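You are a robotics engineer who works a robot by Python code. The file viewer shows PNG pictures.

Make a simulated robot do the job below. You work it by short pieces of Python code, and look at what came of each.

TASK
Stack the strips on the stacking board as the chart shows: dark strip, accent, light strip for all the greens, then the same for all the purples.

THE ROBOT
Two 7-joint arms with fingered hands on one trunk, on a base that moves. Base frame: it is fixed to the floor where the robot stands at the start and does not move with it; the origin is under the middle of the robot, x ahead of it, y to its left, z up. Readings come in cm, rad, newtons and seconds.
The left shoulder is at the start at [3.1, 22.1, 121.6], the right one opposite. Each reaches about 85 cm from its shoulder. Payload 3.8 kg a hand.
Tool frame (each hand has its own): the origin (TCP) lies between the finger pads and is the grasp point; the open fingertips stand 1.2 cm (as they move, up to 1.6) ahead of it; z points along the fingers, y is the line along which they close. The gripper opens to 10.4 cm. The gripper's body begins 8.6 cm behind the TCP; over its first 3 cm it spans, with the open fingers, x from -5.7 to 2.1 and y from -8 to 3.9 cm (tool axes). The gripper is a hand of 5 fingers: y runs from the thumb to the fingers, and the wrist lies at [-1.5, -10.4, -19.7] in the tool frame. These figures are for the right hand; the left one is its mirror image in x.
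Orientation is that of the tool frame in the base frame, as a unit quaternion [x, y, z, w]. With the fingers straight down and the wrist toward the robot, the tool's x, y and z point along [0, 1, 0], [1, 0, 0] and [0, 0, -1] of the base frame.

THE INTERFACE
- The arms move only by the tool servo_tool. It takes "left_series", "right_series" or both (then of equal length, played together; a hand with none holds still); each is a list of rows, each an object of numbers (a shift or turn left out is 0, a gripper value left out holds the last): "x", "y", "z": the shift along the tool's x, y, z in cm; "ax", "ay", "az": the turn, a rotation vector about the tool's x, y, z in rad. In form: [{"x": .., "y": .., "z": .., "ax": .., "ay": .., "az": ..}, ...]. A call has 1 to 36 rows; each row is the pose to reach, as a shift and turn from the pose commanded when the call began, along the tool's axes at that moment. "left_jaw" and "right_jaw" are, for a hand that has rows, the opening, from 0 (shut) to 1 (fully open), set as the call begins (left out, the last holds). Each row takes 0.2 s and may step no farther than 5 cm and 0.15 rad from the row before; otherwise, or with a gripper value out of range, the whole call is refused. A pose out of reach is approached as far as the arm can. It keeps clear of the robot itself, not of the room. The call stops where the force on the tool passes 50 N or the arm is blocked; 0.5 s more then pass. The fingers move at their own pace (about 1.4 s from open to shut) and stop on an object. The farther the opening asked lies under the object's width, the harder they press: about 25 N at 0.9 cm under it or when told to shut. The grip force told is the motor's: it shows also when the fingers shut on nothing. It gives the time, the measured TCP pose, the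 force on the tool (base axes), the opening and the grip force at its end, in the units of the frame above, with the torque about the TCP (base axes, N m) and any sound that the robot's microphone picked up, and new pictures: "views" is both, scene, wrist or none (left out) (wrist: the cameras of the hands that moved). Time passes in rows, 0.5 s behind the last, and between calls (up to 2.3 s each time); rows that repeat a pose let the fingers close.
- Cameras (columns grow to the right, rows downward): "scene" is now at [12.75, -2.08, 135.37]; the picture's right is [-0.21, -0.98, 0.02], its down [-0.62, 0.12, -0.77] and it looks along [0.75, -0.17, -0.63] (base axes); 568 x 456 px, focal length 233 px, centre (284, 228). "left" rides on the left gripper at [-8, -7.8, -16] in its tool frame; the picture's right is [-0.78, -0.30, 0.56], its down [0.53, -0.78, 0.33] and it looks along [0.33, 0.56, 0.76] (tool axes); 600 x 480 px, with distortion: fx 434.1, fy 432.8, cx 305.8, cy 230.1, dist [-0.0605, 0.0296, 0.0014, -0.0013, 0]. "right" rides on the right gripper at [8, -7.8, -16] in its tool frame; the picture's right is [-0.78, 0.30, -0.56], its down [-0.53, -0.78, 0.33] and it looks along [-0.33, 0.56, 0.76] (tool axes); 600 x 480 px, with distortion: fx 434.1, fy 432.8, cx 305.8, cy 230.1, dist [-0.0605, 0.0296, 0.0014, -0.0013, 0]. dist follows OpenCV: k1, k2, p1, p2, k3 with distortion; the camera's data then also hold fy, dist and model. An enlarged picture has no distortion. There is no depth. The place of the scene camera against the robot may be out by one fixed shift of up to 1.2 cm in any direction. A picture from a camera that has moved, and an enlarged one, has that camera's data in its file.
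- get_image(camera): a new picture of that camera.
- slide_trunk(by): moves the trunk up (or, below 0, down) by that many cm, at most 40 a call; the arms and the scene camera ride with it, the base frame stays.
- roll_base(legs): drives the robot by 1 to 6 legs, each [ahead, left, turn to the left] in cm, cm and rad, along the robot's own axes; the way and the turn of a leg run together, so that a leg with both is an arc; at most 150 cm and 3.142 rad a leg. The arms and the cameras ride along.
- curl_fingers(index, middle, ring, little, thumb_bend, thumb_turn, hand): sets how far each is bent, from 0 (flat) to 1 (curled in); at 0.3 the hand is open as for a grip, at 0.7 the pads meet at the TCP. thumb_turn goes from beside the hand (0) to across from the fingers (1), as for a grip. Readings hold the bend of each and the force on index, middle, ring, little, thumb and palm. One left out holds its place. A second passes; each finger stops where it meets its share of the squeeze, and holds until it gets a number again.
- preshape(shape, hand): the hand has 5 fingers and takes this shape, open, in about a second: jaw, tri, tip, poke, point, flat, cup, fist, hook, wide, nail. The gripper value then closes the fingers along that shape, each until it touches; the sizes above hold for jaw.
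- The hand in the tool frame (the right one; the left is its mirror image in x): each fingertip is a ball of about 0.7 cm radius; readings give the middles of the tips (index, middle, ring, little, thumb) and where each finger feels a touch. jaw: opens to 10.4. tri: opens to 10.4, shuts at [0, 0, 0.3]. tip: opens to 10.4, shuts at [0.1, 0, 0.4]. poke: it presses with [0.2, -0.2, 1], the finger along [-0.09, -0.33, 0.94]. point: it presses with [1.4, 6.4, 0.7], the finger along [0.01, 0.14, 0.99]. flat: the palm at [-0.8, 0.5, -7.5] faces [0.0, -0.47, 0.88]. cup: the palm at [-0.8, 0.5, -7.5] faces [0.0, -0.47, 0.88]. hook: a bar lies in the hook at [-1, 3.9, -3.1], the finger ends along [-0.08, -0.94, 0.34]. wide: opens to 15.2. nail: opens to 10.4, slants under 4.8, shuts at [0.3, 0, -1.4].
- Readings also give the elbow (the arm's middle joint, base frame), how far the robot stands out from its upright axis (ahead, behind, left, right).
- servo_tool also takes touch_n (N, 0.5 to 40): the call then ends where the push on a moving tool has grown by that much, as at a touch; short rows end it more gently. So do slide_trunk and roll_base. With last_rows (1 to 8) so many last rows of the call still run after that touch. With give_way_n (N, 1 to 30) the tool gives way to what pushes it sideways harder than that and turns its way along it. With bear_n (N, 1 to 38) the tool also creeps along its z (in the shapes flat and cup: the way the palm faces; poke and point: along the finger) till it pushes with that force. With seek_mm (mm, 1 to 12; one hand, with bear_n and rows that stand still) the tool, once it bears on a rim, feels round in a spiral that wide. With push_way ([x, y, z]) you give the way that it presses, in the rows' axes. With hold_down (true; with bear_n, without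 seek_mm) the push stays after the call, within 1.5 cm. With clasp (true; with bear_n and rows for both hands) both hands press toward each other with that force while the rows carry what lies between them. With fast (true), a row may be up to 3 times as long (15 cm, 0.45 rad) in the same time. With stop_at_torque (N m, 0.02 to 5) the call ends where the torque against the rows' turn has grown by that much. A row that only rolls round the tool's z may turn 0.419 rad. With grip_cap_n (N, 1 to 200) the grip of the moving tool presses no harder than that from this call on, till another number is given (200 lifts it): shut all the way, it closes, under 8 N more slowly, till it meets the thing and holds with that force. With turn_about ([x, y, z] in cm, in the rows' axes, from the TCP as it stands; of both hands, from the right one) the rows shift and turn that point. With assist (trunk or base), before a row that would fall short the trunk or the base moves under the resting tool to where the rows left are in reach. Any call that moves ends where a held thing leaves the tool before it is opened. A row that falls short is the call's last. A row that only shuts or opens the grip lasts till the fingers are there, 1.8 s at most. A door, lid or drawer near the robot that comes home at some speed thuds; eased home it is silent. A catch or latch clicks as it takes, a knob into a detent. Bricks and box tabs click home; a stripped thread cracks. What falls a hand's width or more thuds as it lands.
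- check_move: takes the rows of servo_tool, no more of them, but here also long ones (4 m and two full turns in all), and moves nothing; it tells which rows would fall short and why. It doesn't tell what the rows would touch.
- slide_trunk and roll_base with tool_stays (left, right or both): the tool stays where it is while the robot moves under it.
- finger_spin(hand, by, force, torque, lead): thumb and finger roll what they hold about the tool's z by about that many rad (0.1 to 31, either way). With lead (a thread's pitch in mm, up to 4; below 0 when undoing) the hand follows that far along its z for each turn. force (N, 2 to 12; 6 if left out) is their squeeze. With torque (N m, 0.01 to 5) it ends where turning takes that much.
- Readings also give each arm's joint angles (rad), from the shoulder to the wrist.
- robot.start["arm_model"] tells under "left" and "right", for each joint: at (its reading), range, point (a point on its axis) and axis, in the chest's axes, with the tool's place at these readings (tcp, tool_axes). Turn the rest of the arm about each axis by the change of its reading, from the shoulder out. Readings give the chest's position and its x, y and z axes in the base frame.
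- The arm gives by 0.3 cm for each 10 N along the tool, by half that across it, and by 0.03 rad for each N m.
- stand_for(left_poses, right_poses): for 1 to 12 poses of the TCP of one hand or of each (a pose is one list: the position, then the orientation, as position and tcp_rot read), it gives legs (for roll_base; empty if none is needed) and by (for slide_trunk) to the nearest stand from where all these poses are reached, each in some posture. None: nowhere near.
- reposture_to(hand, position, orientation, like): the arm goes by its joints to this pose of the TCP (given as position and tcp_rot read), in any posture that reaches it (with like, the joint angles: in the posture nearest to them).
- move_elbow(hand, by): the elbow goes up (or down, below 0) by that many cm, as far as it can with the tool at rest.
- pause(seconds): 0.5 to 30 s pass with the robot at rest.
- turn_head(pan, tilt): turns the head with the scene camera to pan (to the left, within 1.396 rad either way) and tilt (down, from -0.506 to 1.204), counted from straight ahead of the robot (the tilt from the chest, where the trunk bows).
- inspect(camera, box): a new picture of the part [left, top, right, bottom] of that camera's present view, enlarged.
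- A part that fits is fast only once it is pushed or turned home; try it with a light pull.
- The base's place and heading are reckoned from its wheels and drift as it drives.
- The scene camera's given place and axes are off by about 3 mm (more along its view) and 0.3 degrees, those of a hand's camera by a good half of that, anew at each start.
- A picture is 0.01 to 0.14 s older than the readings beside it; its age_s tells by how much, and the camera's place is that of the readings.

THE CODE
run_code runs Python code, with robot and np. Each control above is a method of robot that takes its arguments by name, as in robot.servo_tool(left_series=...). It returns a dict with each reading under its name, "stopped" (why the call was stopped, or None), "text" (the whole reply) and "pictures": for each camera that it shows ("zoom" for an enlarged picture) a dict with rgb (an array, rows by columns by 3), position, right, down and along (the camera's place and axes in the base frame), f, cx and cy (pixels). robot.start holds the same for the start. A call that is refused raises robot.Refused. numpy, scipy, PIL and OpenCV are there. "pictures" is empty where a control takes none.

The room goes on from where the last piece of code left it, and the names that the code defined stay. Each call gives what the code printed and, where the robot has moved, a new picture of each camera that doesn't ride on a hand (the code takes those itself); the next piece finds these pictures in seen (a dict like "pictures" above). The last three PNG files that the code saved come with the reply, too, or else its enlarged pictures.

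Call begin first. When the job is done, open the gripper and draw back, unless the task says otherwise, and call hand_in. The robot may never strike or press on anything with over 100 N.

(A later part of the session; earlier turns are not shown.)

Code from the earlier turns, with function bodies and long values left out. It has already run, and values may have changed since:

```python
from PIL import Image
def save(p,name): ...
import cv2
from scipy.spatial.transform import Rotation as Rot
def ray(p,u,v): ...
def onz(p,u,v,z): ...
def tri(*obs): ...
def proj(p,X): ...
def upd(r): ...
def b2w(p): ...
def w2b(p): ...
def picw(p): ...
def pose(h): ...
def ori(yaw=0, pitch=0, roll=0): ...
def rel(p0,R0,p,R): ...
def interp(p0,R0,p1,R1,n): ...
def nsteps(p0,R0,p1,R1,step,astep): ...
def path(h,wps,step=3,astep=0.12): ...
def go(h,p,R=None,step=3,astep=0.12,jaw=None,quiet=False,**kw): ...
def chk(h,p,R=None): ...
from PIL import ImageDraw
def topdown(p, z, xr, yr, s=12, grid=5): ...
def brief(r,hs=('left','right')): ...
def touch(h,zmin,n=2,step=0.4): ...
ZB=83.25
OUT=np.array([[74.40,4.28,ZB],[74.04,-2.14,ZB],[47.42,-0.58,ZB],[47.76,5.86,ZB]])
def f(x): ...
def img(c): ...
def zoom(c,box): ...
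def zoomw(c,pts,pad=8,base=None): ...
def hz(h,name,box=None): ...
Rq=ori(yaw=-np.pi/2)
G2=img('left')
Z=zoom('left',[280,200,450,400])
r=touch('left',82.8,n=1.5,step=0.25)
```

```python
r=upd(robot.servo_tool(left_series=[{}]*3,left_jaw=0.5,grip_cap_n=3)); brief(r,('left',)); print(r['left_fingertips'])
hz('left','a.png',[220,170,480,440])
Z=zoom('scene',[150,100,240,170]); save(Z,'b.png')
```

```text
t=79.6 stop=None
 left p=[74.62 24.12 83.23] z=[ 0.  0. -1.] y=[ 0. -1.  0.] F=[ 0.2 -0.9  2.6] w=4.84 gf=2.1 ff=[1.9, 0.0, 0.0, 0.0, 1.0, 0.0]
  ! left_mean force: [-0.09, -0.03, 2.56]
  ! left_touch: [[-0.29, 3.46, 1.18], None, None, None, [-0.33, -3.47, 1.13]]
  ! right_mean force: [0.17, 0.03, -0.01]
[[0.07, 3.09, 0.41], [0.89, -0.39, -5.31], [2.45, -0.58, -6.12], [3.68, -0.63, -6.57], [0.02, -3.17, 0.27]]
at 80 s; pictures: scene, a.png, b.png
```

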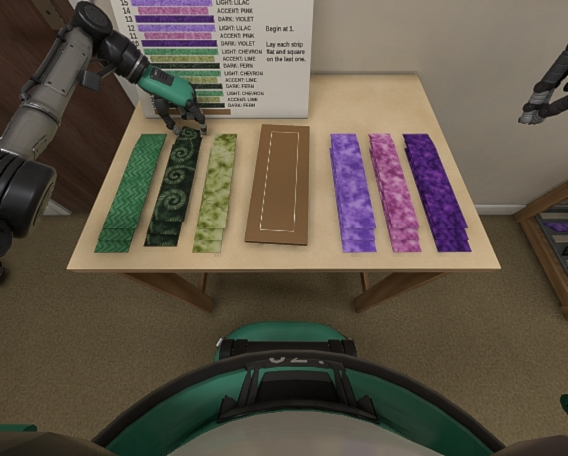

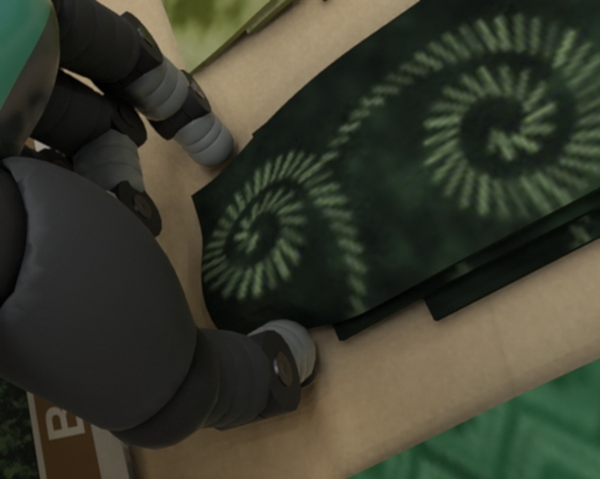

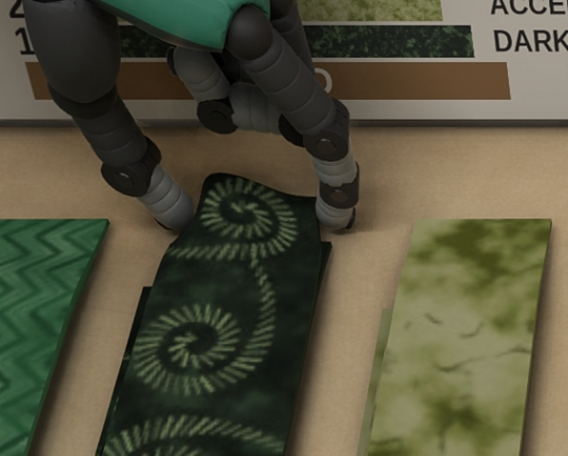

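```python
r=upd(robot.servo_tool(left_series=[{}]*3,left_jaw=0.25,grip_cap_n=5)); brief(r,('left',)); print(r['left_fingertips'])
hz('left','a.png',[220,170,480,440])
r=upd(robot.servo_tool(left_series=[{}]*5,left_jaw=0.0,grip_cap_n=5)); brief(r,('left',)); print(r['left_fingertips'])
hz('left','b.png',[220,170,480,440])
Z=zoom('scene',[150,100,240,170]); save(Z,'c.png')
```

```text
t=80.8 stop=None
 left p=[74.59 24.39 83.02] z=[-0.  0. -1.] y=[ 0. -1. -0.] F=[-0.3  0.2  1.6] w=2.71 gf=5.1 ff=[1.2, 0.1, 0.0, 0.0, 0.0, 0.0]
  ! left_mean force: [-0.02, 0.34, 2.35]
  ! left_touch: [[-0.37, 1.75, 1.21], None, None, None, None]
  ! right_mean force: [-0.09, -0.22, -0.08]
[[-0.04, 1.66, 0.34], [0.89, -0.34, -5.67], [2.54, -0.53, -6.38], [3.66, -0.53, -6.88], [-0.02, -1.7, 0.28]]
t=82.5 stop=None
 left p=[74.59 24.4  83.  ] z=[ 0.  0. -1.] y=[ 0. -1.  0.] F=[-0.5 -0.4 -0.7] w=1.73 gf=5.2 ff=[0.0, 0.0, 0.0, 0.0, 0.0, 0.0]
  ! left_mean force: [-0.04, 0.01, 0.41]
  ! right_mean force: [-0.04, 0.07, -0.02]
[[-0.1, 1.03, 0.17], [0.89, -0.34, -5.67], [2.54, -0.53, -6.38], [3.73, -0.71, -6.88], [-0.1, -1.04, 0.15]]
at 83 s; pictures: scene, a.png, b.png, c.png
```

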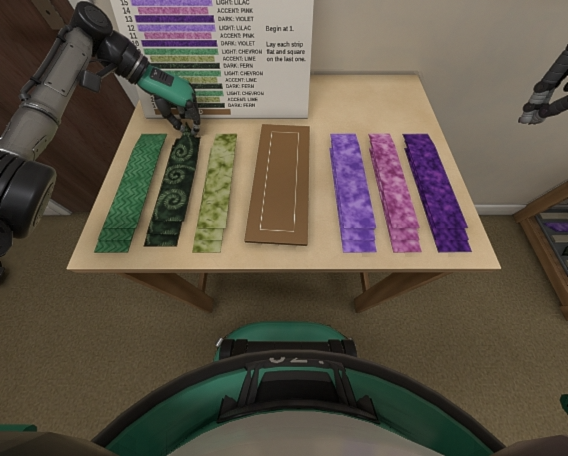

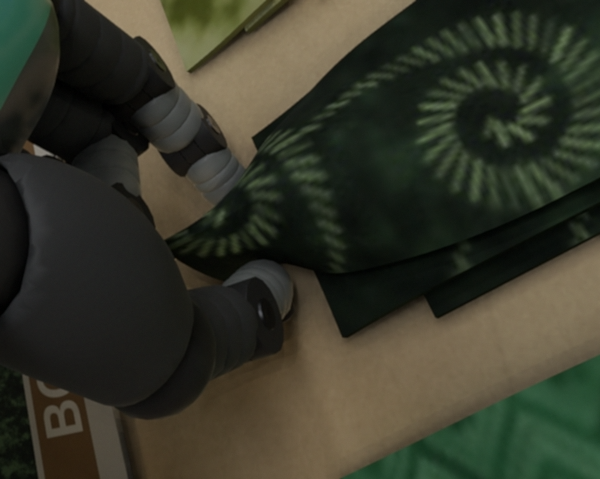

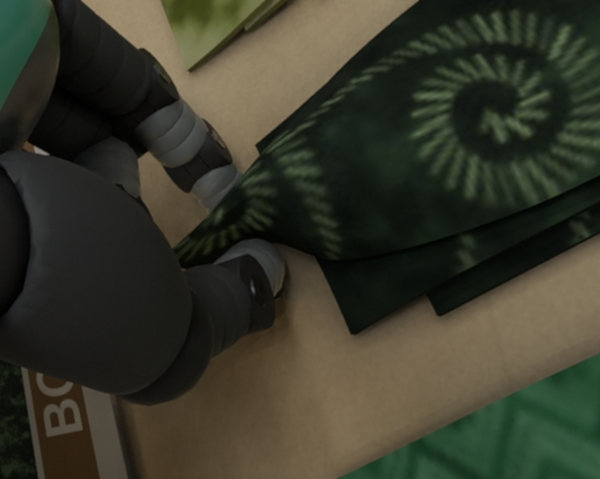

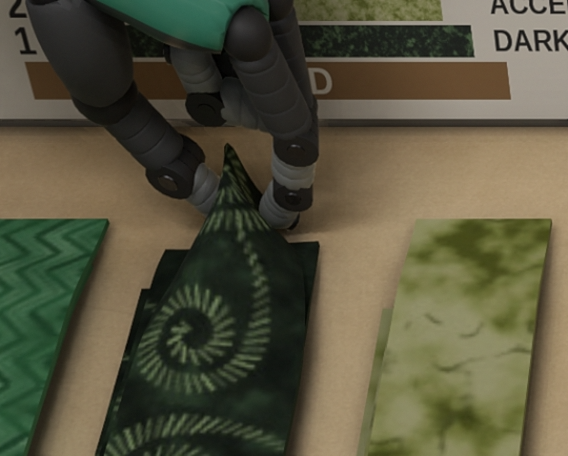

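```python
r=go('left',[73.5,24.3,89],Rq,step=0.8); print(r['left_fingertips'])
hz('left','a.png',[220,130,600,480])
Z=zoom('scene',[110,80,280,260]); save(Z,'b.png')
```

```text
t=84.6 stop=None
 left p=[73.42 24.13 89.  ] z=[ 0.  0. -1.] y=[ 0. -1. -0.] F=[ 0.1 -0.6  0.2] w=0.95 gf=5.1 ff=[0.0, 0.1, 0.0, 0.1, 0.0, 0.0]
[[0.0, 0.82, 0.28], [0.89, -0.34, -5.67], [2.54, -0.53, -6.38], [3.73, -0.71, -6.88], [-0.14, -0.8, 0.18]]
at 85 s; pictures: scene, a.png, b.png
```

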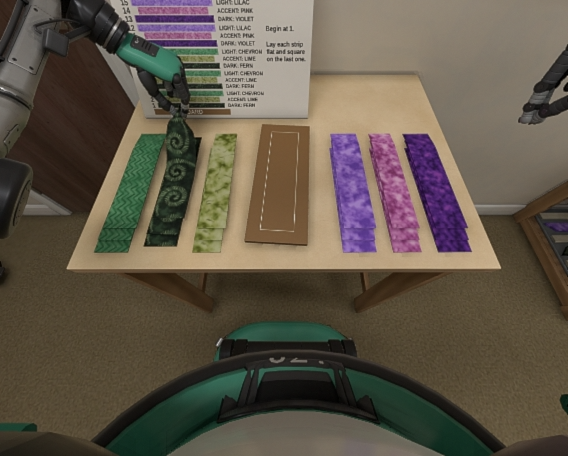

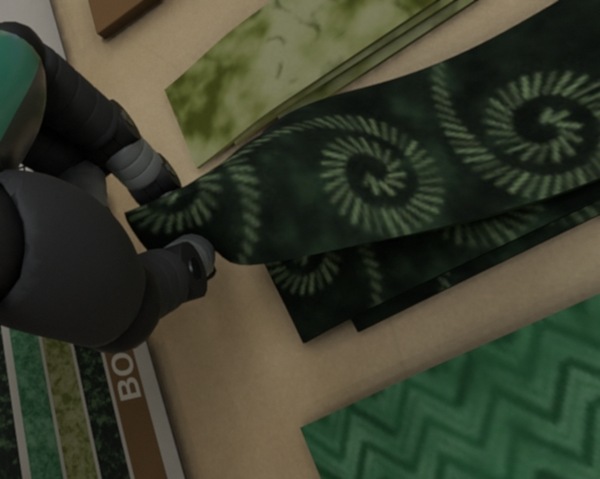

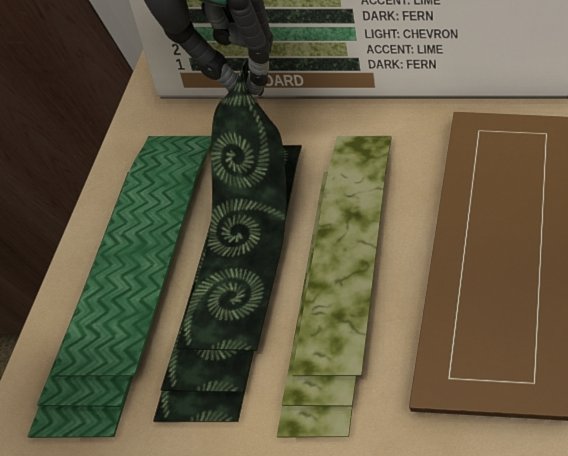

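```python
def chkp(h,wps):
    p0,R0=pose(h)
    r=robot.check_move(**{h+'_series':[rel(p0,R0,p,R0 if R is None else R) for p,R in wps]}); print(r['text'].split('\n')[0]); return r
def gop(h,wps,step=3,astep=0.12,jaw=None,quiet=False,**kw):
    a={h+'_series':path(h,wps,step,astep)}
    if jaw is not None: a[h+'_jaw']=jaw
    r=upd(robot.servo_tool(**a,**kw))
    if not quiet: brief(r,(h,))
    return r
chkp('left',[([70,24.3,96],Rq),([64,24.3,104],Rq),([58,24.3,112],Rq),([56,4,112],Rq),([60,2,104],Rq),([73,1,85],Rq)])
r=gop('left',[([70,24.3,96],Rq),([65,24.3,103],Rq)],step=1.2); print(r['left_fingertips'],r['left_joint angles'])
save(img('left'),'a.png')
```

```text
every row is in reach
t=88.0 stop=None
 left p=[ 65.08  24.26 102.97] z=[ 0.  0. -1.] y=[ 0. -1. -0.] F=[ 0.8  0.6 -0.2] w=0.95 gf=5.5 ff=[0.0, 0.0, 0.0, 0.1, 0.0, 0.1]
[[0.0, 0.82, 0.28], [0.89, -0.34, -5.67], [2.54, -0.53, -6.38], [3.73, -0.71, -6.88], [-0.14, -0.8, 0.18]] [1.286, 0.806, -0.586, 1.454, 1.744, -1.827, -0.948]
at 88 s; pictures: scene, a.png
```

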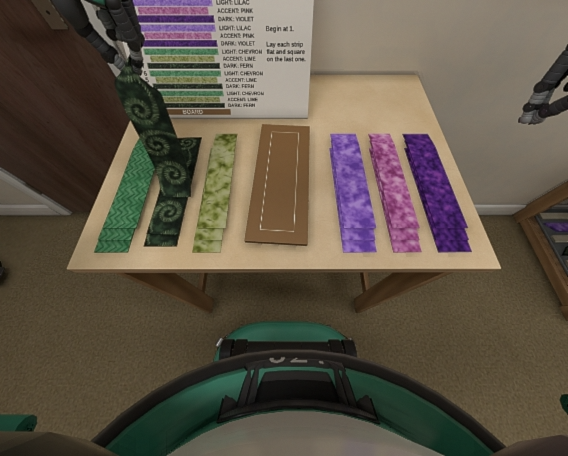

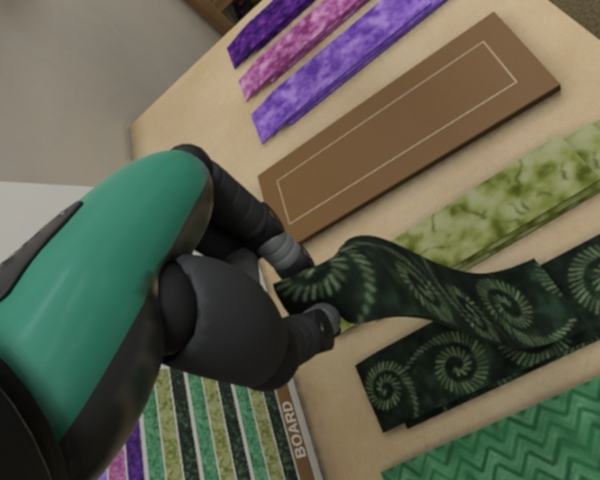

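```python
r=gop('left',[([61,24.3,109],Rq),([60,24.3,113],Rq)],step=1.2); print(r['left_fingertips'],r['left_joint angles'])
r=upd(robot.turn_head(pan=0,tilt=0.7))
H1=img('left'); save(H1,'a.png')
```

```text
t=91.0 stop=None
 left p=[ 60.09  24.4  113.21] z=[ 0.  0. -1.] y=[ 0. -1.  0.] F=[1.  0.3 0.7] w=0.86 gf=5.2 ff=[0.1, 0.0, 0.0, 0.0, 0.1, 0.1]
[[-0.22, 0.82, 0.39], [0.89, -0.34, -5.67], [2.54, -0.53, -6.38], [3.73, -0.71, -6.88], [-0.14, -0.8, 0.18]] [1.562, 0.923, -0.712, 1.536, 1.99, -1.876, -0.766]
at 93 s; pictures: scene, a.png
```

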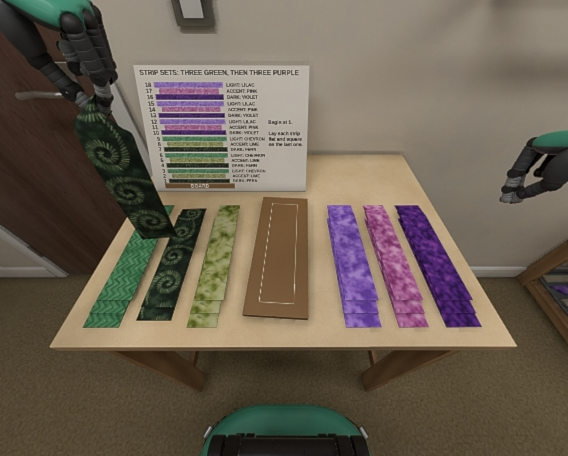

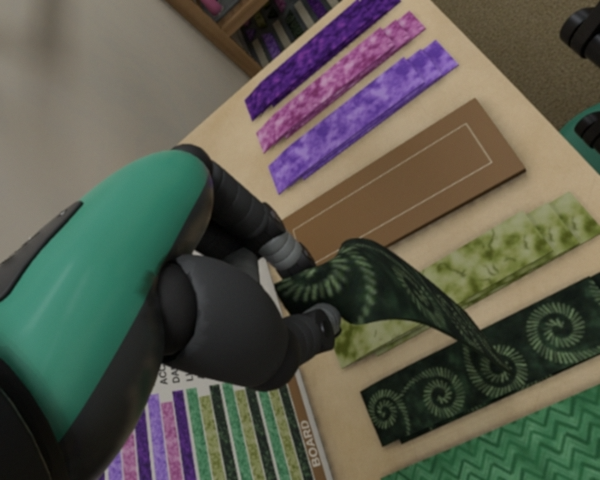

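```python
BA=-0.059
Rl=ori(yaw=-np.pi/2+BA)
r=go('left',[52,2.4,112.5],Rl,step=1.5); print(r['left_fingertips'],r['left_joint angles'])
r=upd(robot.pause(seconds=1.5))
H2=img('left'); save(H2,'a.png')
Z=zoom('scene',[200,40,360,340]); save(Z,'b.png')
save(img('right'),'c.png')
```

```text
t=96.2 stop=None
 left p=[ 51.87   2.37 112.49] z=[ 0. -0. -1.] y=[-0.06 -1.    0.  ] F=[-1.   0.3  0.1] w=0.86 gf=4.7 ff=[0.0, 0.1, 0.1, 0.0, 0.0, 0.1]
[[-0.22, 0.82, 0.39], [0.89, -0.34, -5.67], [2.54, -0.53, -6.38], [3.73, -0.71, -6.88], [-0.14, -0.8, 0.18]] [1.614, 0.597, -0.85, 1.888, 1.892, -1.599, -0.26]
at 99 s; pictures: scene, a.png, b.png, c.png
```

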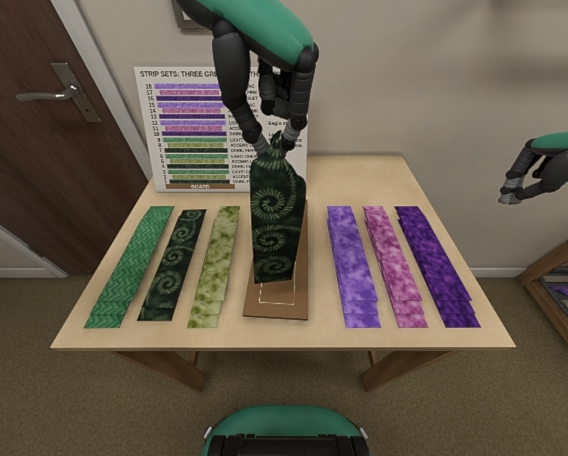

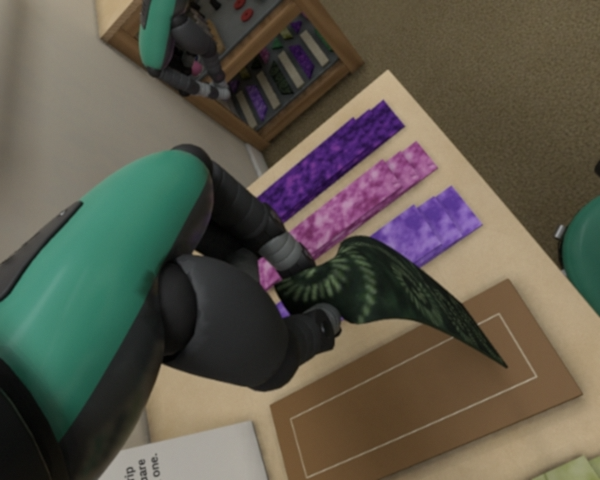

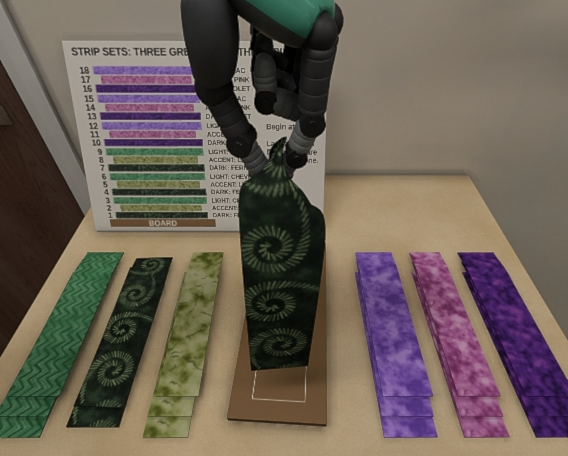

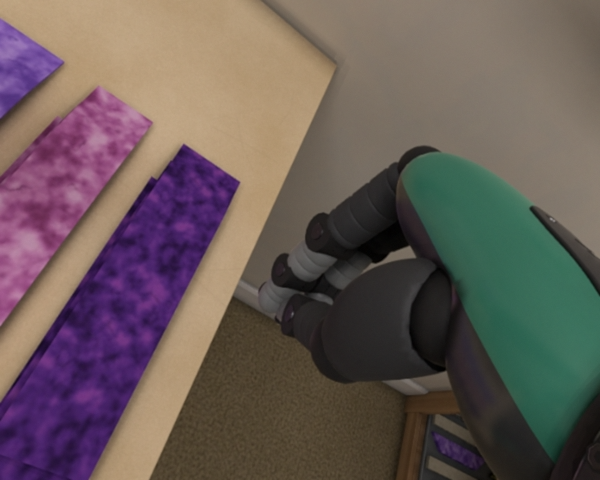

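```python
X,e=tri((H2,507,367),(Z,251,370)); print(X,e, onz(Z,311,367,X[2]))
CAM={'left':dict(p=np.array([-8,-7.8,-16.]),r=np.array([-0.78,-0.30,0.56]),d=np.array([0.53,-0.78,0.33]),a=np.array([0.33,0.56,0.76])),
     'right':dict(p=np.array([8,-7.8,-16.]),r=np.array([-0.78,0.30,-0.56]),d=np.array([-0.53,-0.78,0.33]),a=np.array([-0.33,0.56,0.76]))}
def vcam(h,p,R):
    c=CAM[h]; return dict(position=np.asarray(p,float)+R.apply(c['p']),right=R.apply(c['r']),down=R.apply(c['d']),along=R.apply(c['a']),f=434.1,fy=432.8,cx=305.8,cy=230.1,dist=[-0.0605,0.0296,0.0014,-0.0013,0])
pts=np.array([[46,2.6,83.3],[76,1,83.3],[46,2.6,90],[76,1,90],[49,2.6,100]])
res=[]
for yaw in np.arange(0.2,1.8,0.2):
  for pitch in np.arange(0,0.9,0.2):
    for roll in (-0.6,-0.4,-0.2,0,0.2,0.4):
      for x in (50,55,60,65,70):
        for y in (-20,-25,-30):
          R=ori(yaw,pitch,roll); c=vcam('right',[x,y,93],R); uv=proj(c,pts)
          if uv[:,0].min()>10 and uv[:,1].min()>10 and uv[:,1].max()<470 and uv[:,0].max()<590 and all((u<290 and v<400) or v<140 for u,v in uv):
              res.append((np.linalg.norm(uv[0]-uv[1]),yaw,pitch,roll,x,y,c['position'].round(0),(np.array([x,y,93])+R.apply([-1.5,-10.4,-19.7])).round(0)))
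res.sort(key=lambda t:-t[0])
for t in res[:25]: print(np.round(t[:6],2),t[6],t[7])
```

```text
[48.48601308  5.11553474 90.13297639] [0.58, 0.58] [48.45969405 -1.00698776 90.13297639]
[273.63   1.6    0.8   -0.6   50.   -20.  ] [ 35. -32.  93.] [ 41. -40.  97.]
[ 2.6653e+02  1.4000e+00  8.0000e-01 -2.0000e-01  5.5000e+01 -3.0000e+01] [ 41. -43.  97.] [ 49. -51.  99.]
[ 2.6448e+02  1.2000e+00  8.0000e-01 -2.0000e-01  5.0000e+01 -2.5000e+01] [ 34. -35.  97.] [ 40. -44.  99.]
[263.03   1.6    0.8   -0.4   55.   -30.  ] [ 42. -44.  96.] [ 49. -51.  99.]
[261.41   1.4    0.8   -0.4   50.   -25.  ] [ 34. -36.  96.] [ 40. -44.  99.]
[260.83   1.6    0.8   -0.6   50.   -25.  ] [ 35. -37.  93.] [ 41. -45.  97.]
[250.79   1.4    0.8   -0.4   50.   -30.  ] [ 34. -41.  96.] [ 40. -49.  99.]
[248.6   1.6   0.8  -0.6  50.  -30. ] [ 35. -42.  93.] [ 41. -50.  97.]
[240.16   1.6    0.6   -0.6   50.   -30.  ] [ 35. -42.  96.] [ 41. -49. 101.]
at 99 s; pictures: none, as the robot has not moved
```

```python
C0=np.array([60.9,1.86]); U=np.array([np.cos(BA),np.sin(BA)]); V=np.array([-np.sin(BA),np.cos(BA)])
def bw(u,v,z): return np.r_[C0+U*u+V*v,z]
def wb(p): p=np.asarray(p,float); return np.array([(p[:2]-C0)@U,(p[:2]-C0)@V,p[2]])
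print([wb(p).round(2) for p in OUT])
r=go('left',bw(-10.3,0.1,107.0),Rl,step=1.0)
r=upd(robot.pause(seconds=1.5))
H2=img('left'); save(H2,'a.png')
Z=zoom('scene',[230,230,330,330]); save(Z,'b.png')
```

```text
[array([13.33,  3.21, 83.25]), array([13.35, -3.22, 83.25]), array([-13.31,  -3.23,  83.25]), array([-13.35,   3.22,  83.25])]
t=100.9 stop=None
 left p=[ 50.68   2.42 107.04] z=[-0.  0. -1.] y=[-0.06 -1.   -0.  ] F=[-0.1  0.1  0.3] w=0.86 gf=5.3 ff=[0.0, 0.1, 0.1, 0.1, 0.1, 0.0]
at 103 s; pictures: scene, a.png, b.png
```

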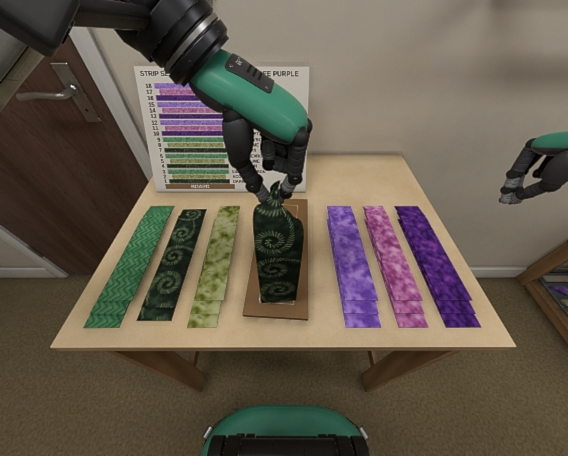

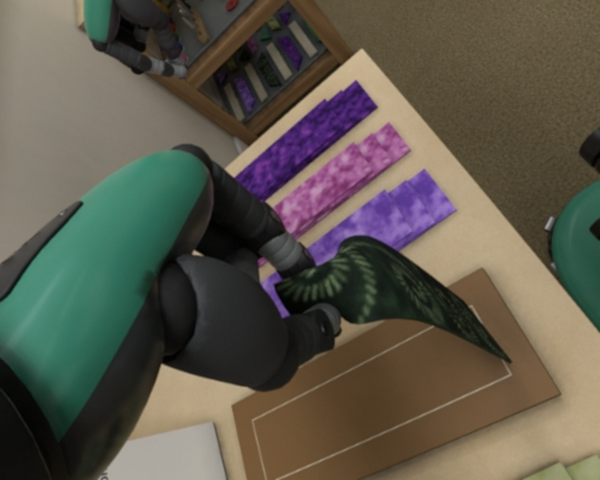

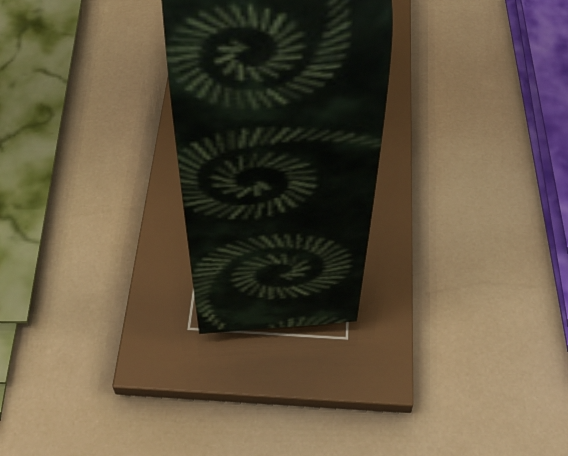

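```python
def tile(ims,cols,name,scale=1.0):
    ims=[Image.fromarray(i['rgb']) if isinstance(i,dict) else i for i in ims]
    w=int(max(i.width for i in ims)*scale);h=int(max(i.height for i in ims)*scale)
    rows=(len(ims)+cols-1)//cols; T=Image.new('RGB',(w*cols,h*rows))
    for k,i in enumerate(ims): T.paste(i.resize((int(i.width*scale),int(i.height*scale)),Image.LANCZOS),((k%cols)*w,(k//cols)*h))
    T.save(name)
ims=[]
for i in range(6):
    ims.append(zoom('scene',[245,270,315,325])); r=upd(robot.pause(seconds=0.6)); print(r['time_s'])
tile(ims,3,'a.png',0.6)
```

```text
103.4
104.1
104.7
105.3
105.9
106.5
at 106 s; pictures: scene, a.png
```

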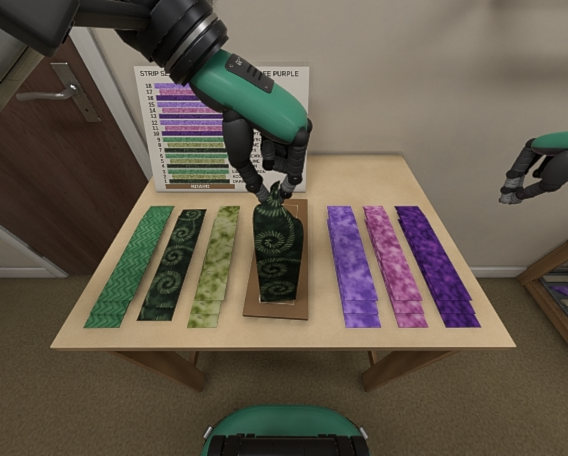

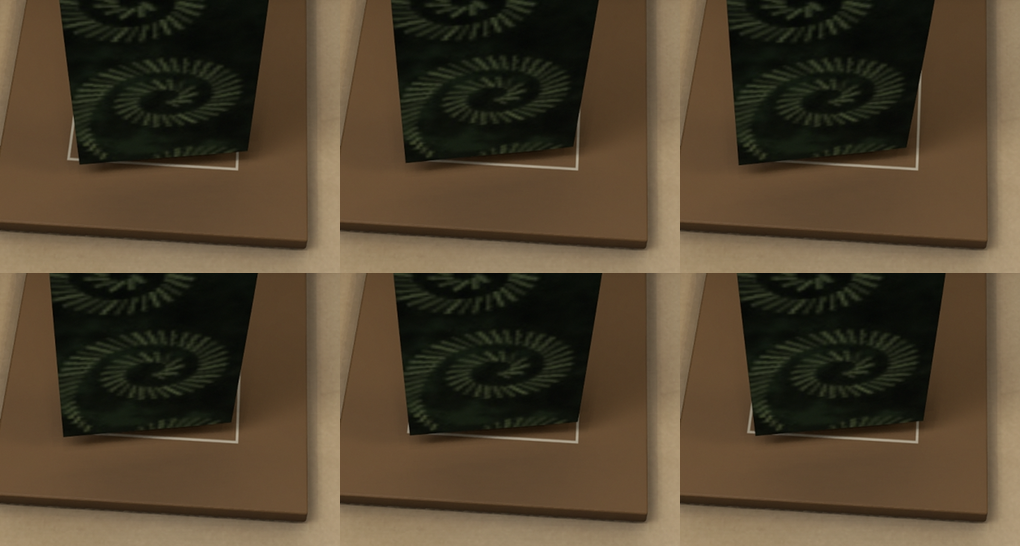

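```python
def smooth(h,wps,T,ease=True):
    # polyline through wps, n rows, eased
    p0,R0=pose(h); P=[p0]+[np.asarray(p,float) for p,_ in wps]; Rs=[R0]
    for _,R in wps: Rs.append(Rs[-1] if R is None else R)
    seg=np.array([max(np.linalg.norm(P[i+1]-P[i]),(Rs[i].inv()*Rs[i+1]).magnitude()*15,1e-6) for i in range(len(wps))]); cum=np.r_[0,np.cumsum(seg)]
    n=int(round(T/0.2)); rows=[]
    for k in range(1,n+1):
        t=k/n; s=(10*t**3-15*t**4+6*t**5) if ease else t
        d=s*cum[-1]; i=min(np.searchsorted(cum,d,side='right')-1,len(wps)-1); a=(d-cum[i])/seg[i]
        rows.append(rel(p0,R0,P[i]+(P[i+1]-P[i])*a,Rs[i]*Rot.from_rotvec((Rs[i].inv()*Rs[i+1]).as_rotvec()*a)))
    return rows
def gos(h,wps,T,jaw=None,quiet=False,ease=True,**kw):
    a={h+'_series':smooth(h,wps,T,ease)}
    if jaw is not None: a[h+'_jaw']=jaw
    r=upd(robot.servo_tool(**a,**kw))
    if not quiet or r['stopped'] or any('reach' in k for k in r): brief(r,(h,))
    return r
Rt=ori(yaw=-np.pi/2+BA-0.15)
r=gos('left',[(bw(-10.5,0.1,106.4),Rt)],1.6)
ims=[zoom('scene',[245,270,315,325])]; w=[img('left')]
r=gos('left',[(bw(-10.3,0.1,105.4),Rt),(bw(-8.8,0.1,104.2),Rt)],1.6)
ims.append(zoom('scene',[245,270,315,325])); w.append(img('left'))
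r=gos('left',[(bw(-5,0.05,101.5),Rl)],1.6)
ims.append(zoom('scene',[245,270,315,325])); w.append(img('left'))
tile(ims+w,3,'a.png',0.7)
```

```text
t=108.4 stop=None
 left p=[ 50.44   2.64 106.4 ] z=[-0.  0. -1.] y=[-0.21 -0.98 -0.  ] F=[ 0.  -0.2 -0.7] w=0.86 gf=5.3 ff=[0.0, 0.1, 0.1, 0.0, 0.1, 0.0]
t=110.9 stop=None
 left p=[ 52.06   2.56 104.23] z=[-0.  0. -1.] y=[-0.21 -0.98 -0.  ] F=[ 0.9 -0.4 -0.2] w=0.86 gf=5.1 ff=[0.1, 0.1, 0.0, 0.1, 0.1, 0.0]
t=113.4 stop=None
 left p=[ 55.95   2.12 101.41] z=[-0. -0. -1.] y=[-0.06 -1.    0.  ] F=[-0.   0.2 -0.2] w=0.86 gf=4.9 ff=[0.0, 0.0, 0.1, 0.0, 0.0, 0.0]
at 113 s; pictures: scene, a.png
```

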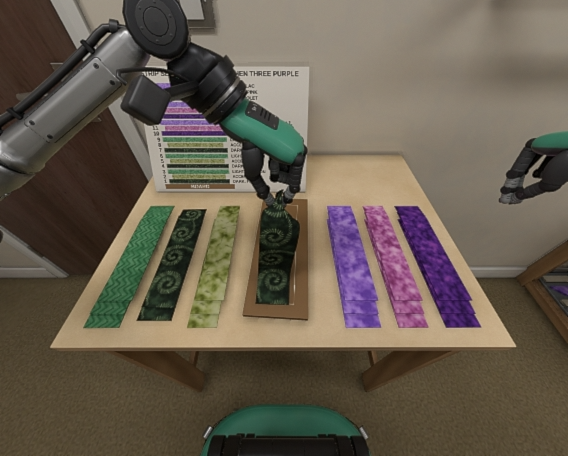

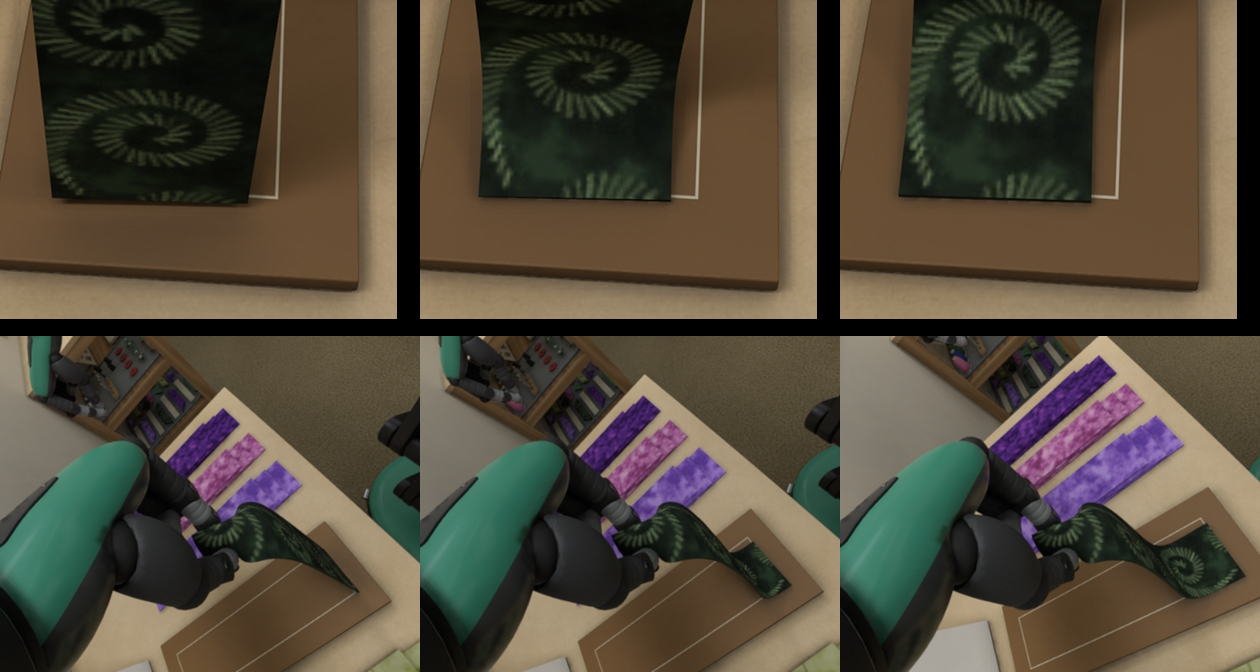

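```python
r=gos('left',[(bw(-8.8,0.1,104.2),Rt),(bw(-10.3,0.1,105.6),Rt),(bw(-10.4,0.1,106.3),Rt)],2.4)
r=gos('left',[(bw(-10.4,-0.75,106.3),Rt)],2.0)
ims=[zoom('scene',[245,270,315,325])]
r=gos('left',[(bw(-10.3,-0.75,105.4),Rt),(bw(-8.8,-0.7,104.2),Rt)],1.6)
ims.append(zoom('scene',[245,270,315,325])); w=[img('left')]
tile(ims+w,3,'a.png',0.7)
```

```text
t=116.0 stop=None
 left p=[ 50.64   2.73 106.38] z=[-0. -0. -1.] y=[-0.2  -0.98  0.  ] F=[-0.1  1.  -0.5] w=0.86 gf=4.9 ff=[0.0, 0.0, 0.0, 0.0, 0.1, 0.0]
t=118.3 stop=None
 left p=[ 50.37   1.69 106.28] z=[ 0. -0. -1.] y=[-0.21 -0.98  0.  ] F=[ 0.3 -0.7 -0.2] w=0.86 gf=5.3 ff=[0.0, 0.0, 0.1, 0.1, 0.0, 0.0]
t=120.5 stop=None
 left p=[ 51.99   1.58 104.06] z=[-0.  0. -1.] y=[-0.2  -0.98 -0.  ] F=[-0.6 -0.5 -0.9] w=0.86 gf=4.9 ff=[0.0, 0.1, 0.0, 0.1, 0.1, 0.1]
at 121 s; pictures: scene, a.png
```

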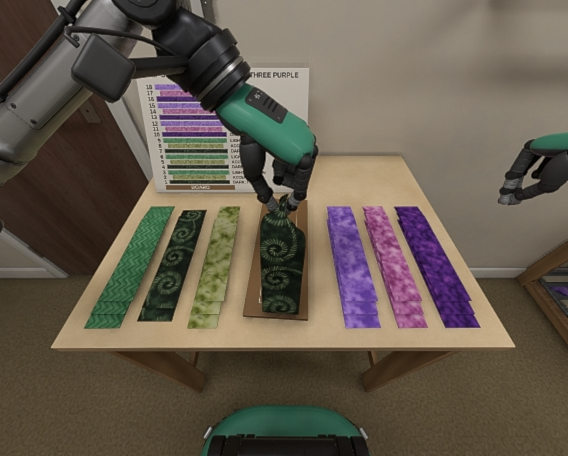

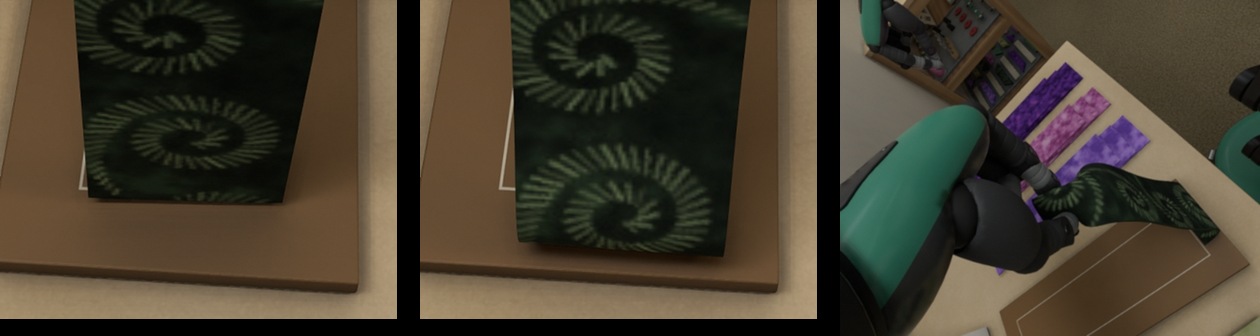

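```python
r=gos('left',[(bw(-10.5,-0.45,107),Rt)],1.6,quiet=True)
r=gos('left',[(bw(-12.3,-0.45,106.6),Rt)],2.0,quiet=True)
ims=[zoom('scene',[245,270,315,325])]; w=[img('left')]
r=gos('left',[(bw(-11.2,-0.45,105.6),Rt),(bw(-10.3,-0.45,105.5),Rt)],1.6)
ims.append(zoom('scene',[245,270,315,325])); w.append(img('left'))
r=gos('left',[(bw(-8.6,-0.45,105.4),Rt)],1.6)
ims.append(zoom('scene',[245,270,315,325])); w.append(img('left'))
tile(ims+w,3,'a.png',0.7)
```

```text
t=127.8 stop=None
 left p=[ 50.63   2.   105.35] z=[ 0. -0. -1.] y=[-0.21 -0.98  0.  ] F=[0.8 0.5 0. ] w=0.86 gf=5.2 ff=[0.0, 0.0, 0.1, 0.0, 0.0, 0.1]
t=129.8 stop=None
 left p=[ 52.25   1.8  105.51] z=[ 0. -0. -1.] y=[-0.21 -0.98  0.  ] F=[ 0.4 -0.3 -0.5] w=0.86 gf=5.4 ff=[0.1, 0.1, 0.0, 0.0, 0.0, 0.0]
at 130 s; pictures: scene, a.png
```

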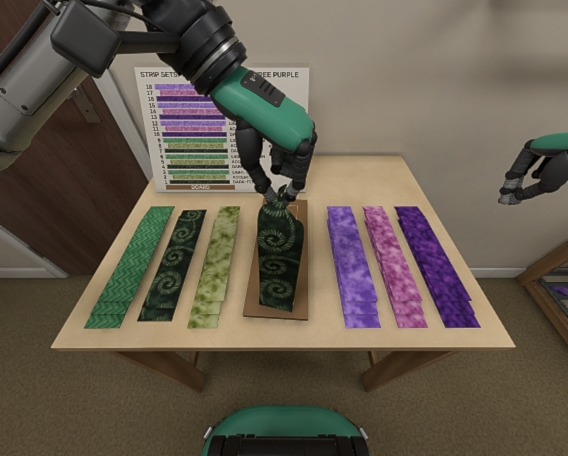

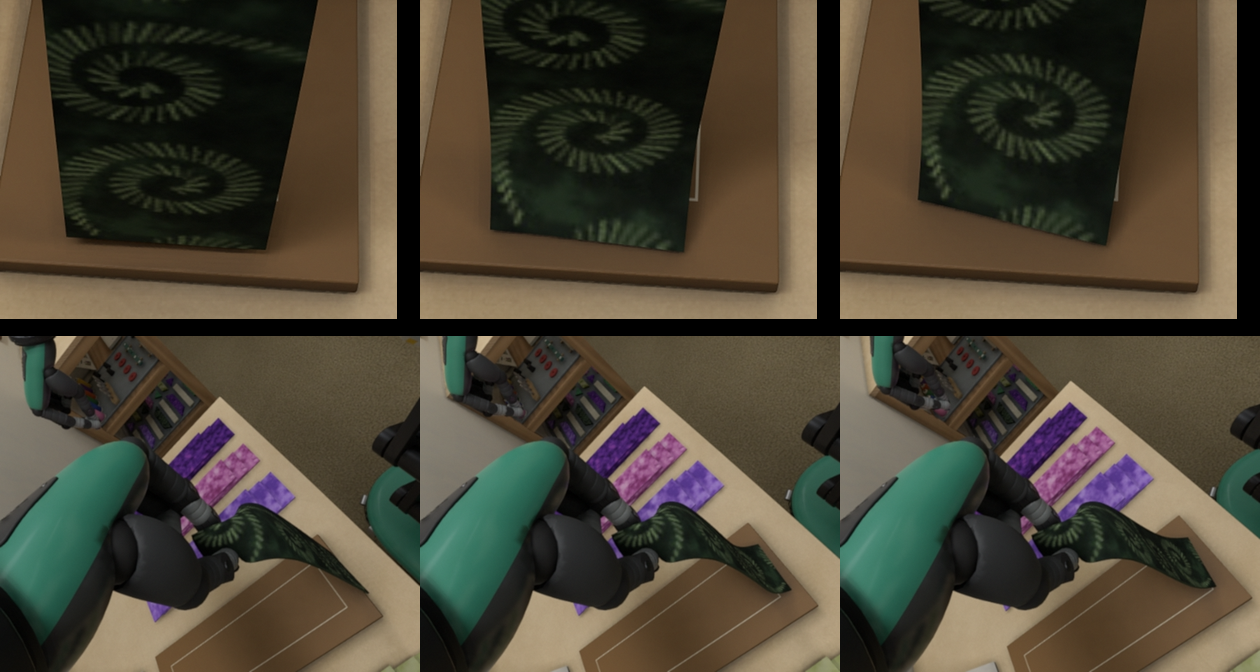

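```python
r=gos('left',[(bw(-5,-0.2,101.8),Rl)],1.6)
ims=[zoom('scene',[225,190,335,325])]; w=[img('left')]
r=gos('left',[(bw(2,0,95.5),Rl)],2.0)
ims.append(zoom('scene',[225,190,335,325])); w.append(img('left'))
r=gos('left',[(bw(8,0,89.7),Rl)],2.0)
ims.append(zoom('scene',[225,190,335,325])); w.append(img('left'))
tile(ims+w,3,'a.png',0.7)
```

```text
t=131.9 stop=None
 left p=[ 55.96   2.03 101.87] z=[ 0.    0.01 -1.  ] y=[-0.06 -1.   -0.01] F=[0.1 0.2 0.8] w=0.81 gf=5.1 ff=[0.1, 0.0, 0.0, 0.0, 0.0, 0.0]
t=134.1 stop=None
 left p=[62.84  1.84 95.35] z=[ 0. -0. -1.] y=[-0.05 -1.    0.  ] F=[ 0.8  0.3 -0.7] w=0.81 gf=5.2 ff=[0.0, 0.0, 0.0, 0.0, 0.0, 0.0]
t=136.6 stop=None
 left p=[68.83  1.35 89.77] z=[ 0. -0. -1.] y=[-0.05 -1.    0.  ] F=[ 0.3 -0.4 -0.3] w=0.81 gf=4.6 ff=[0.0, 0.0, 0.0, 0.0, 0.0, 0.0]
at 137 s; pictures: scene, a.png
```

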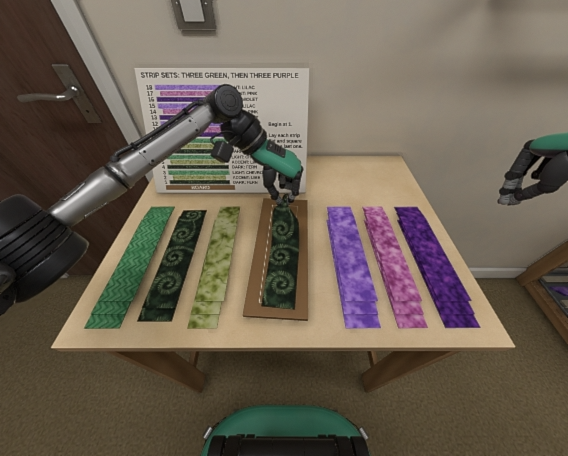

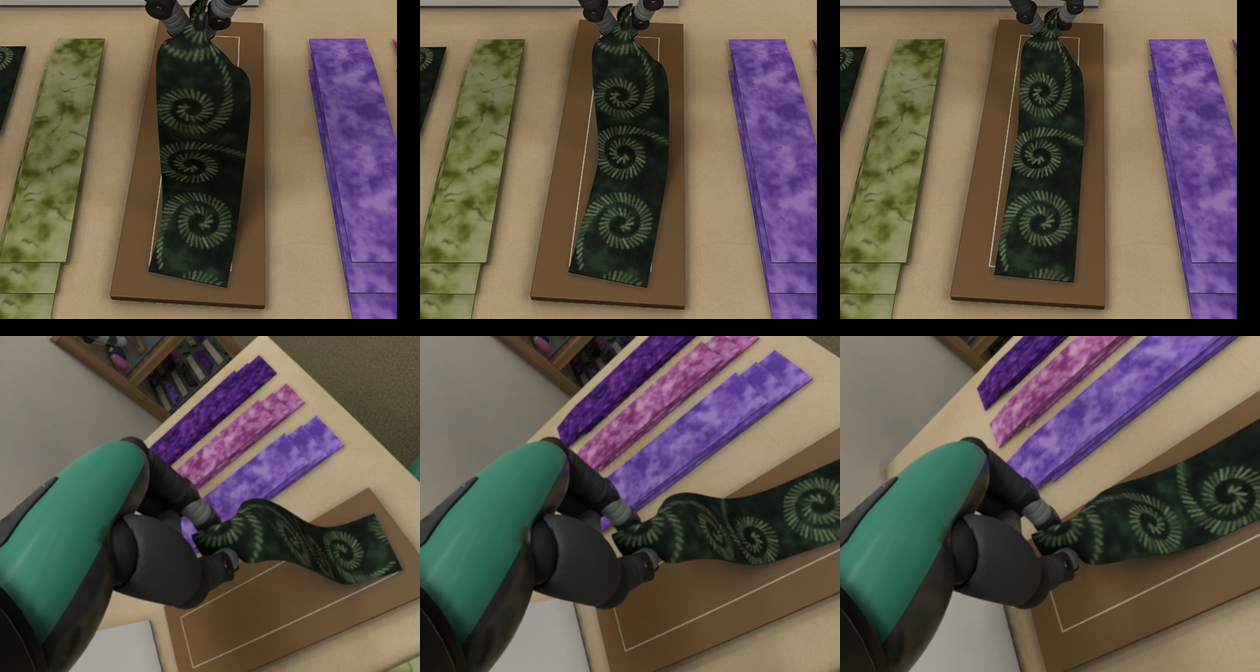

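```python
def boardview(p,z,s=24,ur=(-17.5,18),vr=(-7.5,7.5),rect=True,hw=3.2):
    us=np.arange(ur[1],ur[0],-1/s); vs=np.arange(vr[1],vr[0],-1/s)
    Ug,Vg=np.meshgrid(us,vs,indexing='ij')
    P=np.concatenate([C0+Ug[...,None]*U+Vg[...,None]*V,np.full(Ug.shape+(1,),z)],-1)
    uv=proj(p,P).astype(np.float32)
    a=cv2.remap(p['rgb'],uv[...,0],uv[...,1],cv2.INTER_CUBIC)
    a=(255*(a/255.)**0.75).astype(np.uint8)
    im=Image.fromarray(a); d=ImageDraw.Draw(im)
    def px(u,v): return ((vr[1]-v)*s,(ur[1]-u)*s)
    if rect:
        for u in (-13.35,-6.7,0,6.7,13.35):
            for v in (-hw,hw):
                x,y=px(u,v); d.line([(x-5,y),(x+5,y)],fill=(255,0,0)); d.line([(x,y-5),(x,y+5)],fill=(255,0,0))
        for u in (-15.85,15.85):
            for v in (-5.9,5.9):
                o=np.array(p['position']); X=bw(u,v,ZB); X=o+(X-o)*(z-o[2])/(ZB-o[2]); q=wb(X)
                x,y=px(q[0],q[1]); d.line([(x-5,y),(x+5,y)],fill=(0,255,255)); d.line([(x,y-5),(x,y+5)],fill=(0,255,255))
    return im
def bshot(z):
    return zoomw('scene',[bw(u,v,zz) for u in(-17.5,18) for v in(-7.5,7.5) for zz in (ZB,z)],pad=2)
r=gos('left',[(bw(11.3,0,85.8),Rl)],1.6)
Z=bshot(83.5); boardview(Z,83.5).save('a.png')
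W=img('left'); save(W,'b.png')
```

```text
t=138.4 stop=None
 left p=[72.12  1.12 85.76] z=[ 0. -0. -1.] y=[-0.07 -1.    0.  ] F=[ 0.2  0.1 -0.4] w=0.81 gf=4.7 ff=[0.1, 0.0, 0.1, 0.0, 0.0, 0.0]
at 138 s; pictures: scene, a.png, b.png
```

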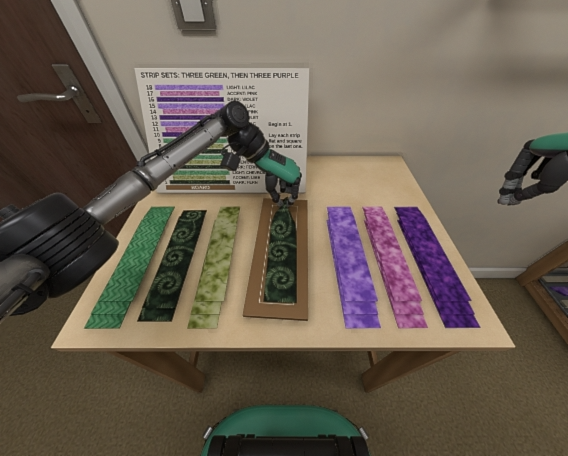

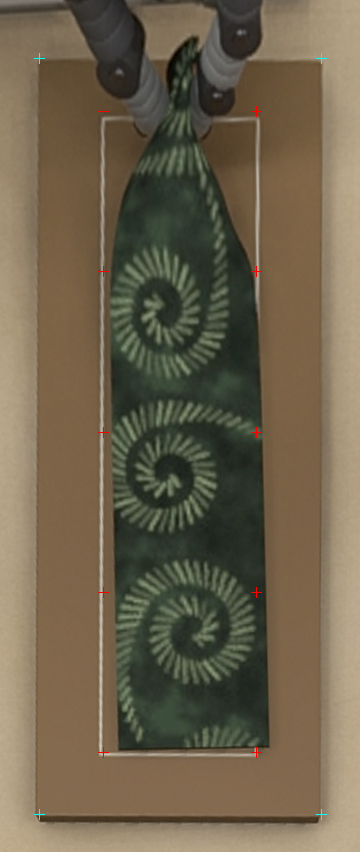

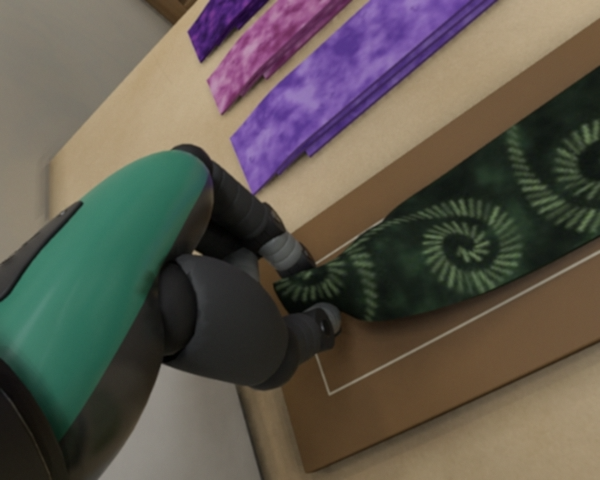

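```python
def tipview(z,s=40,p=None):
    if p is None: p=zoomw('scene',[bw(u,v,zz) for u in(-17.5,-6) for v in(-7,7) for zz in (ZB,z)],pad=2)
    im=boardview(p,z,s=s,ur=(-17,-7),vr=(-6.5,6.5)); d=ImageDraw.Draw(im)
    for v in range(-6,7):
        x=(6.5-v)*s; d.line([(x,im.height-8),(x,im.height)],fill=(255,255,0)); d.text((x-4,im.height-20),str(v),fill=(255,255,0))
    for u in range(-16,-7):
        y=(-7-u)*s; d.line([(0,y),(8,y)],fill=(255,255,0)); d.text((10,y-5),str(u),fill=(255,255,0))
    return im
r=gos('left',[(bw(7,0,90),Rl),(bw(1,0,95.5),Rl),(bw(-6,-0.1,102),Rl),(bw(-9.5,-0.4,106),Rt),(bw(-10,-0.4,106.8),Rt)],5)
r=upd(robot.pause(seconds=2))
ims=[tipview(83.4)]
r=gos('left',[(bw(-10.0,-0.4,106.3),Rt),(bw(-9.2,-0.4,105.4),Rt)],1.2)
ims.append(tipview(83.4))
r=gos('left',[(bw(-8,-0.35,104.0),Rt)],1.2)
ims.append(tipview(83.4))
tile(ims,3,'a.png',0.8)
```

```text
t=143.5 stop=None
 left p=[ 51.07   1.84 106.92] z=[-0.  0. -1.] y=[-0.2  -0.98 -0.  ] F=[-0.1  0.6  0.1] w=0.8 gf=4.7 ff=[0.1, 0.0, 0.0, 0.0, 0.0, 0.0]
t=148.0 stop=None
 left p=[ 51.72   2.12 105.47] z=[-0.  0. -1.] y=[-0.2  -0.98 -0.  ] F=[-0.3  0.3 -0.1] w=0.8 gf=4.9 ff=[0.0, 0.0, 0.1, 0.1, 0.0, 0.1]
t=150.2 stop=None
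 left p=[ 52.89   1.93 103.99] z=[ 0.   -0.01 -1.  ] y=[-0.21 -0.98  0.01] F=[ 0.4 -1.   0.4] w=0.8 gf=4.8 ff=[0.0, 0.1, 0.1, 0.0, 0.0, 0.0]
at 150 s; pictures: scene, a.png
```

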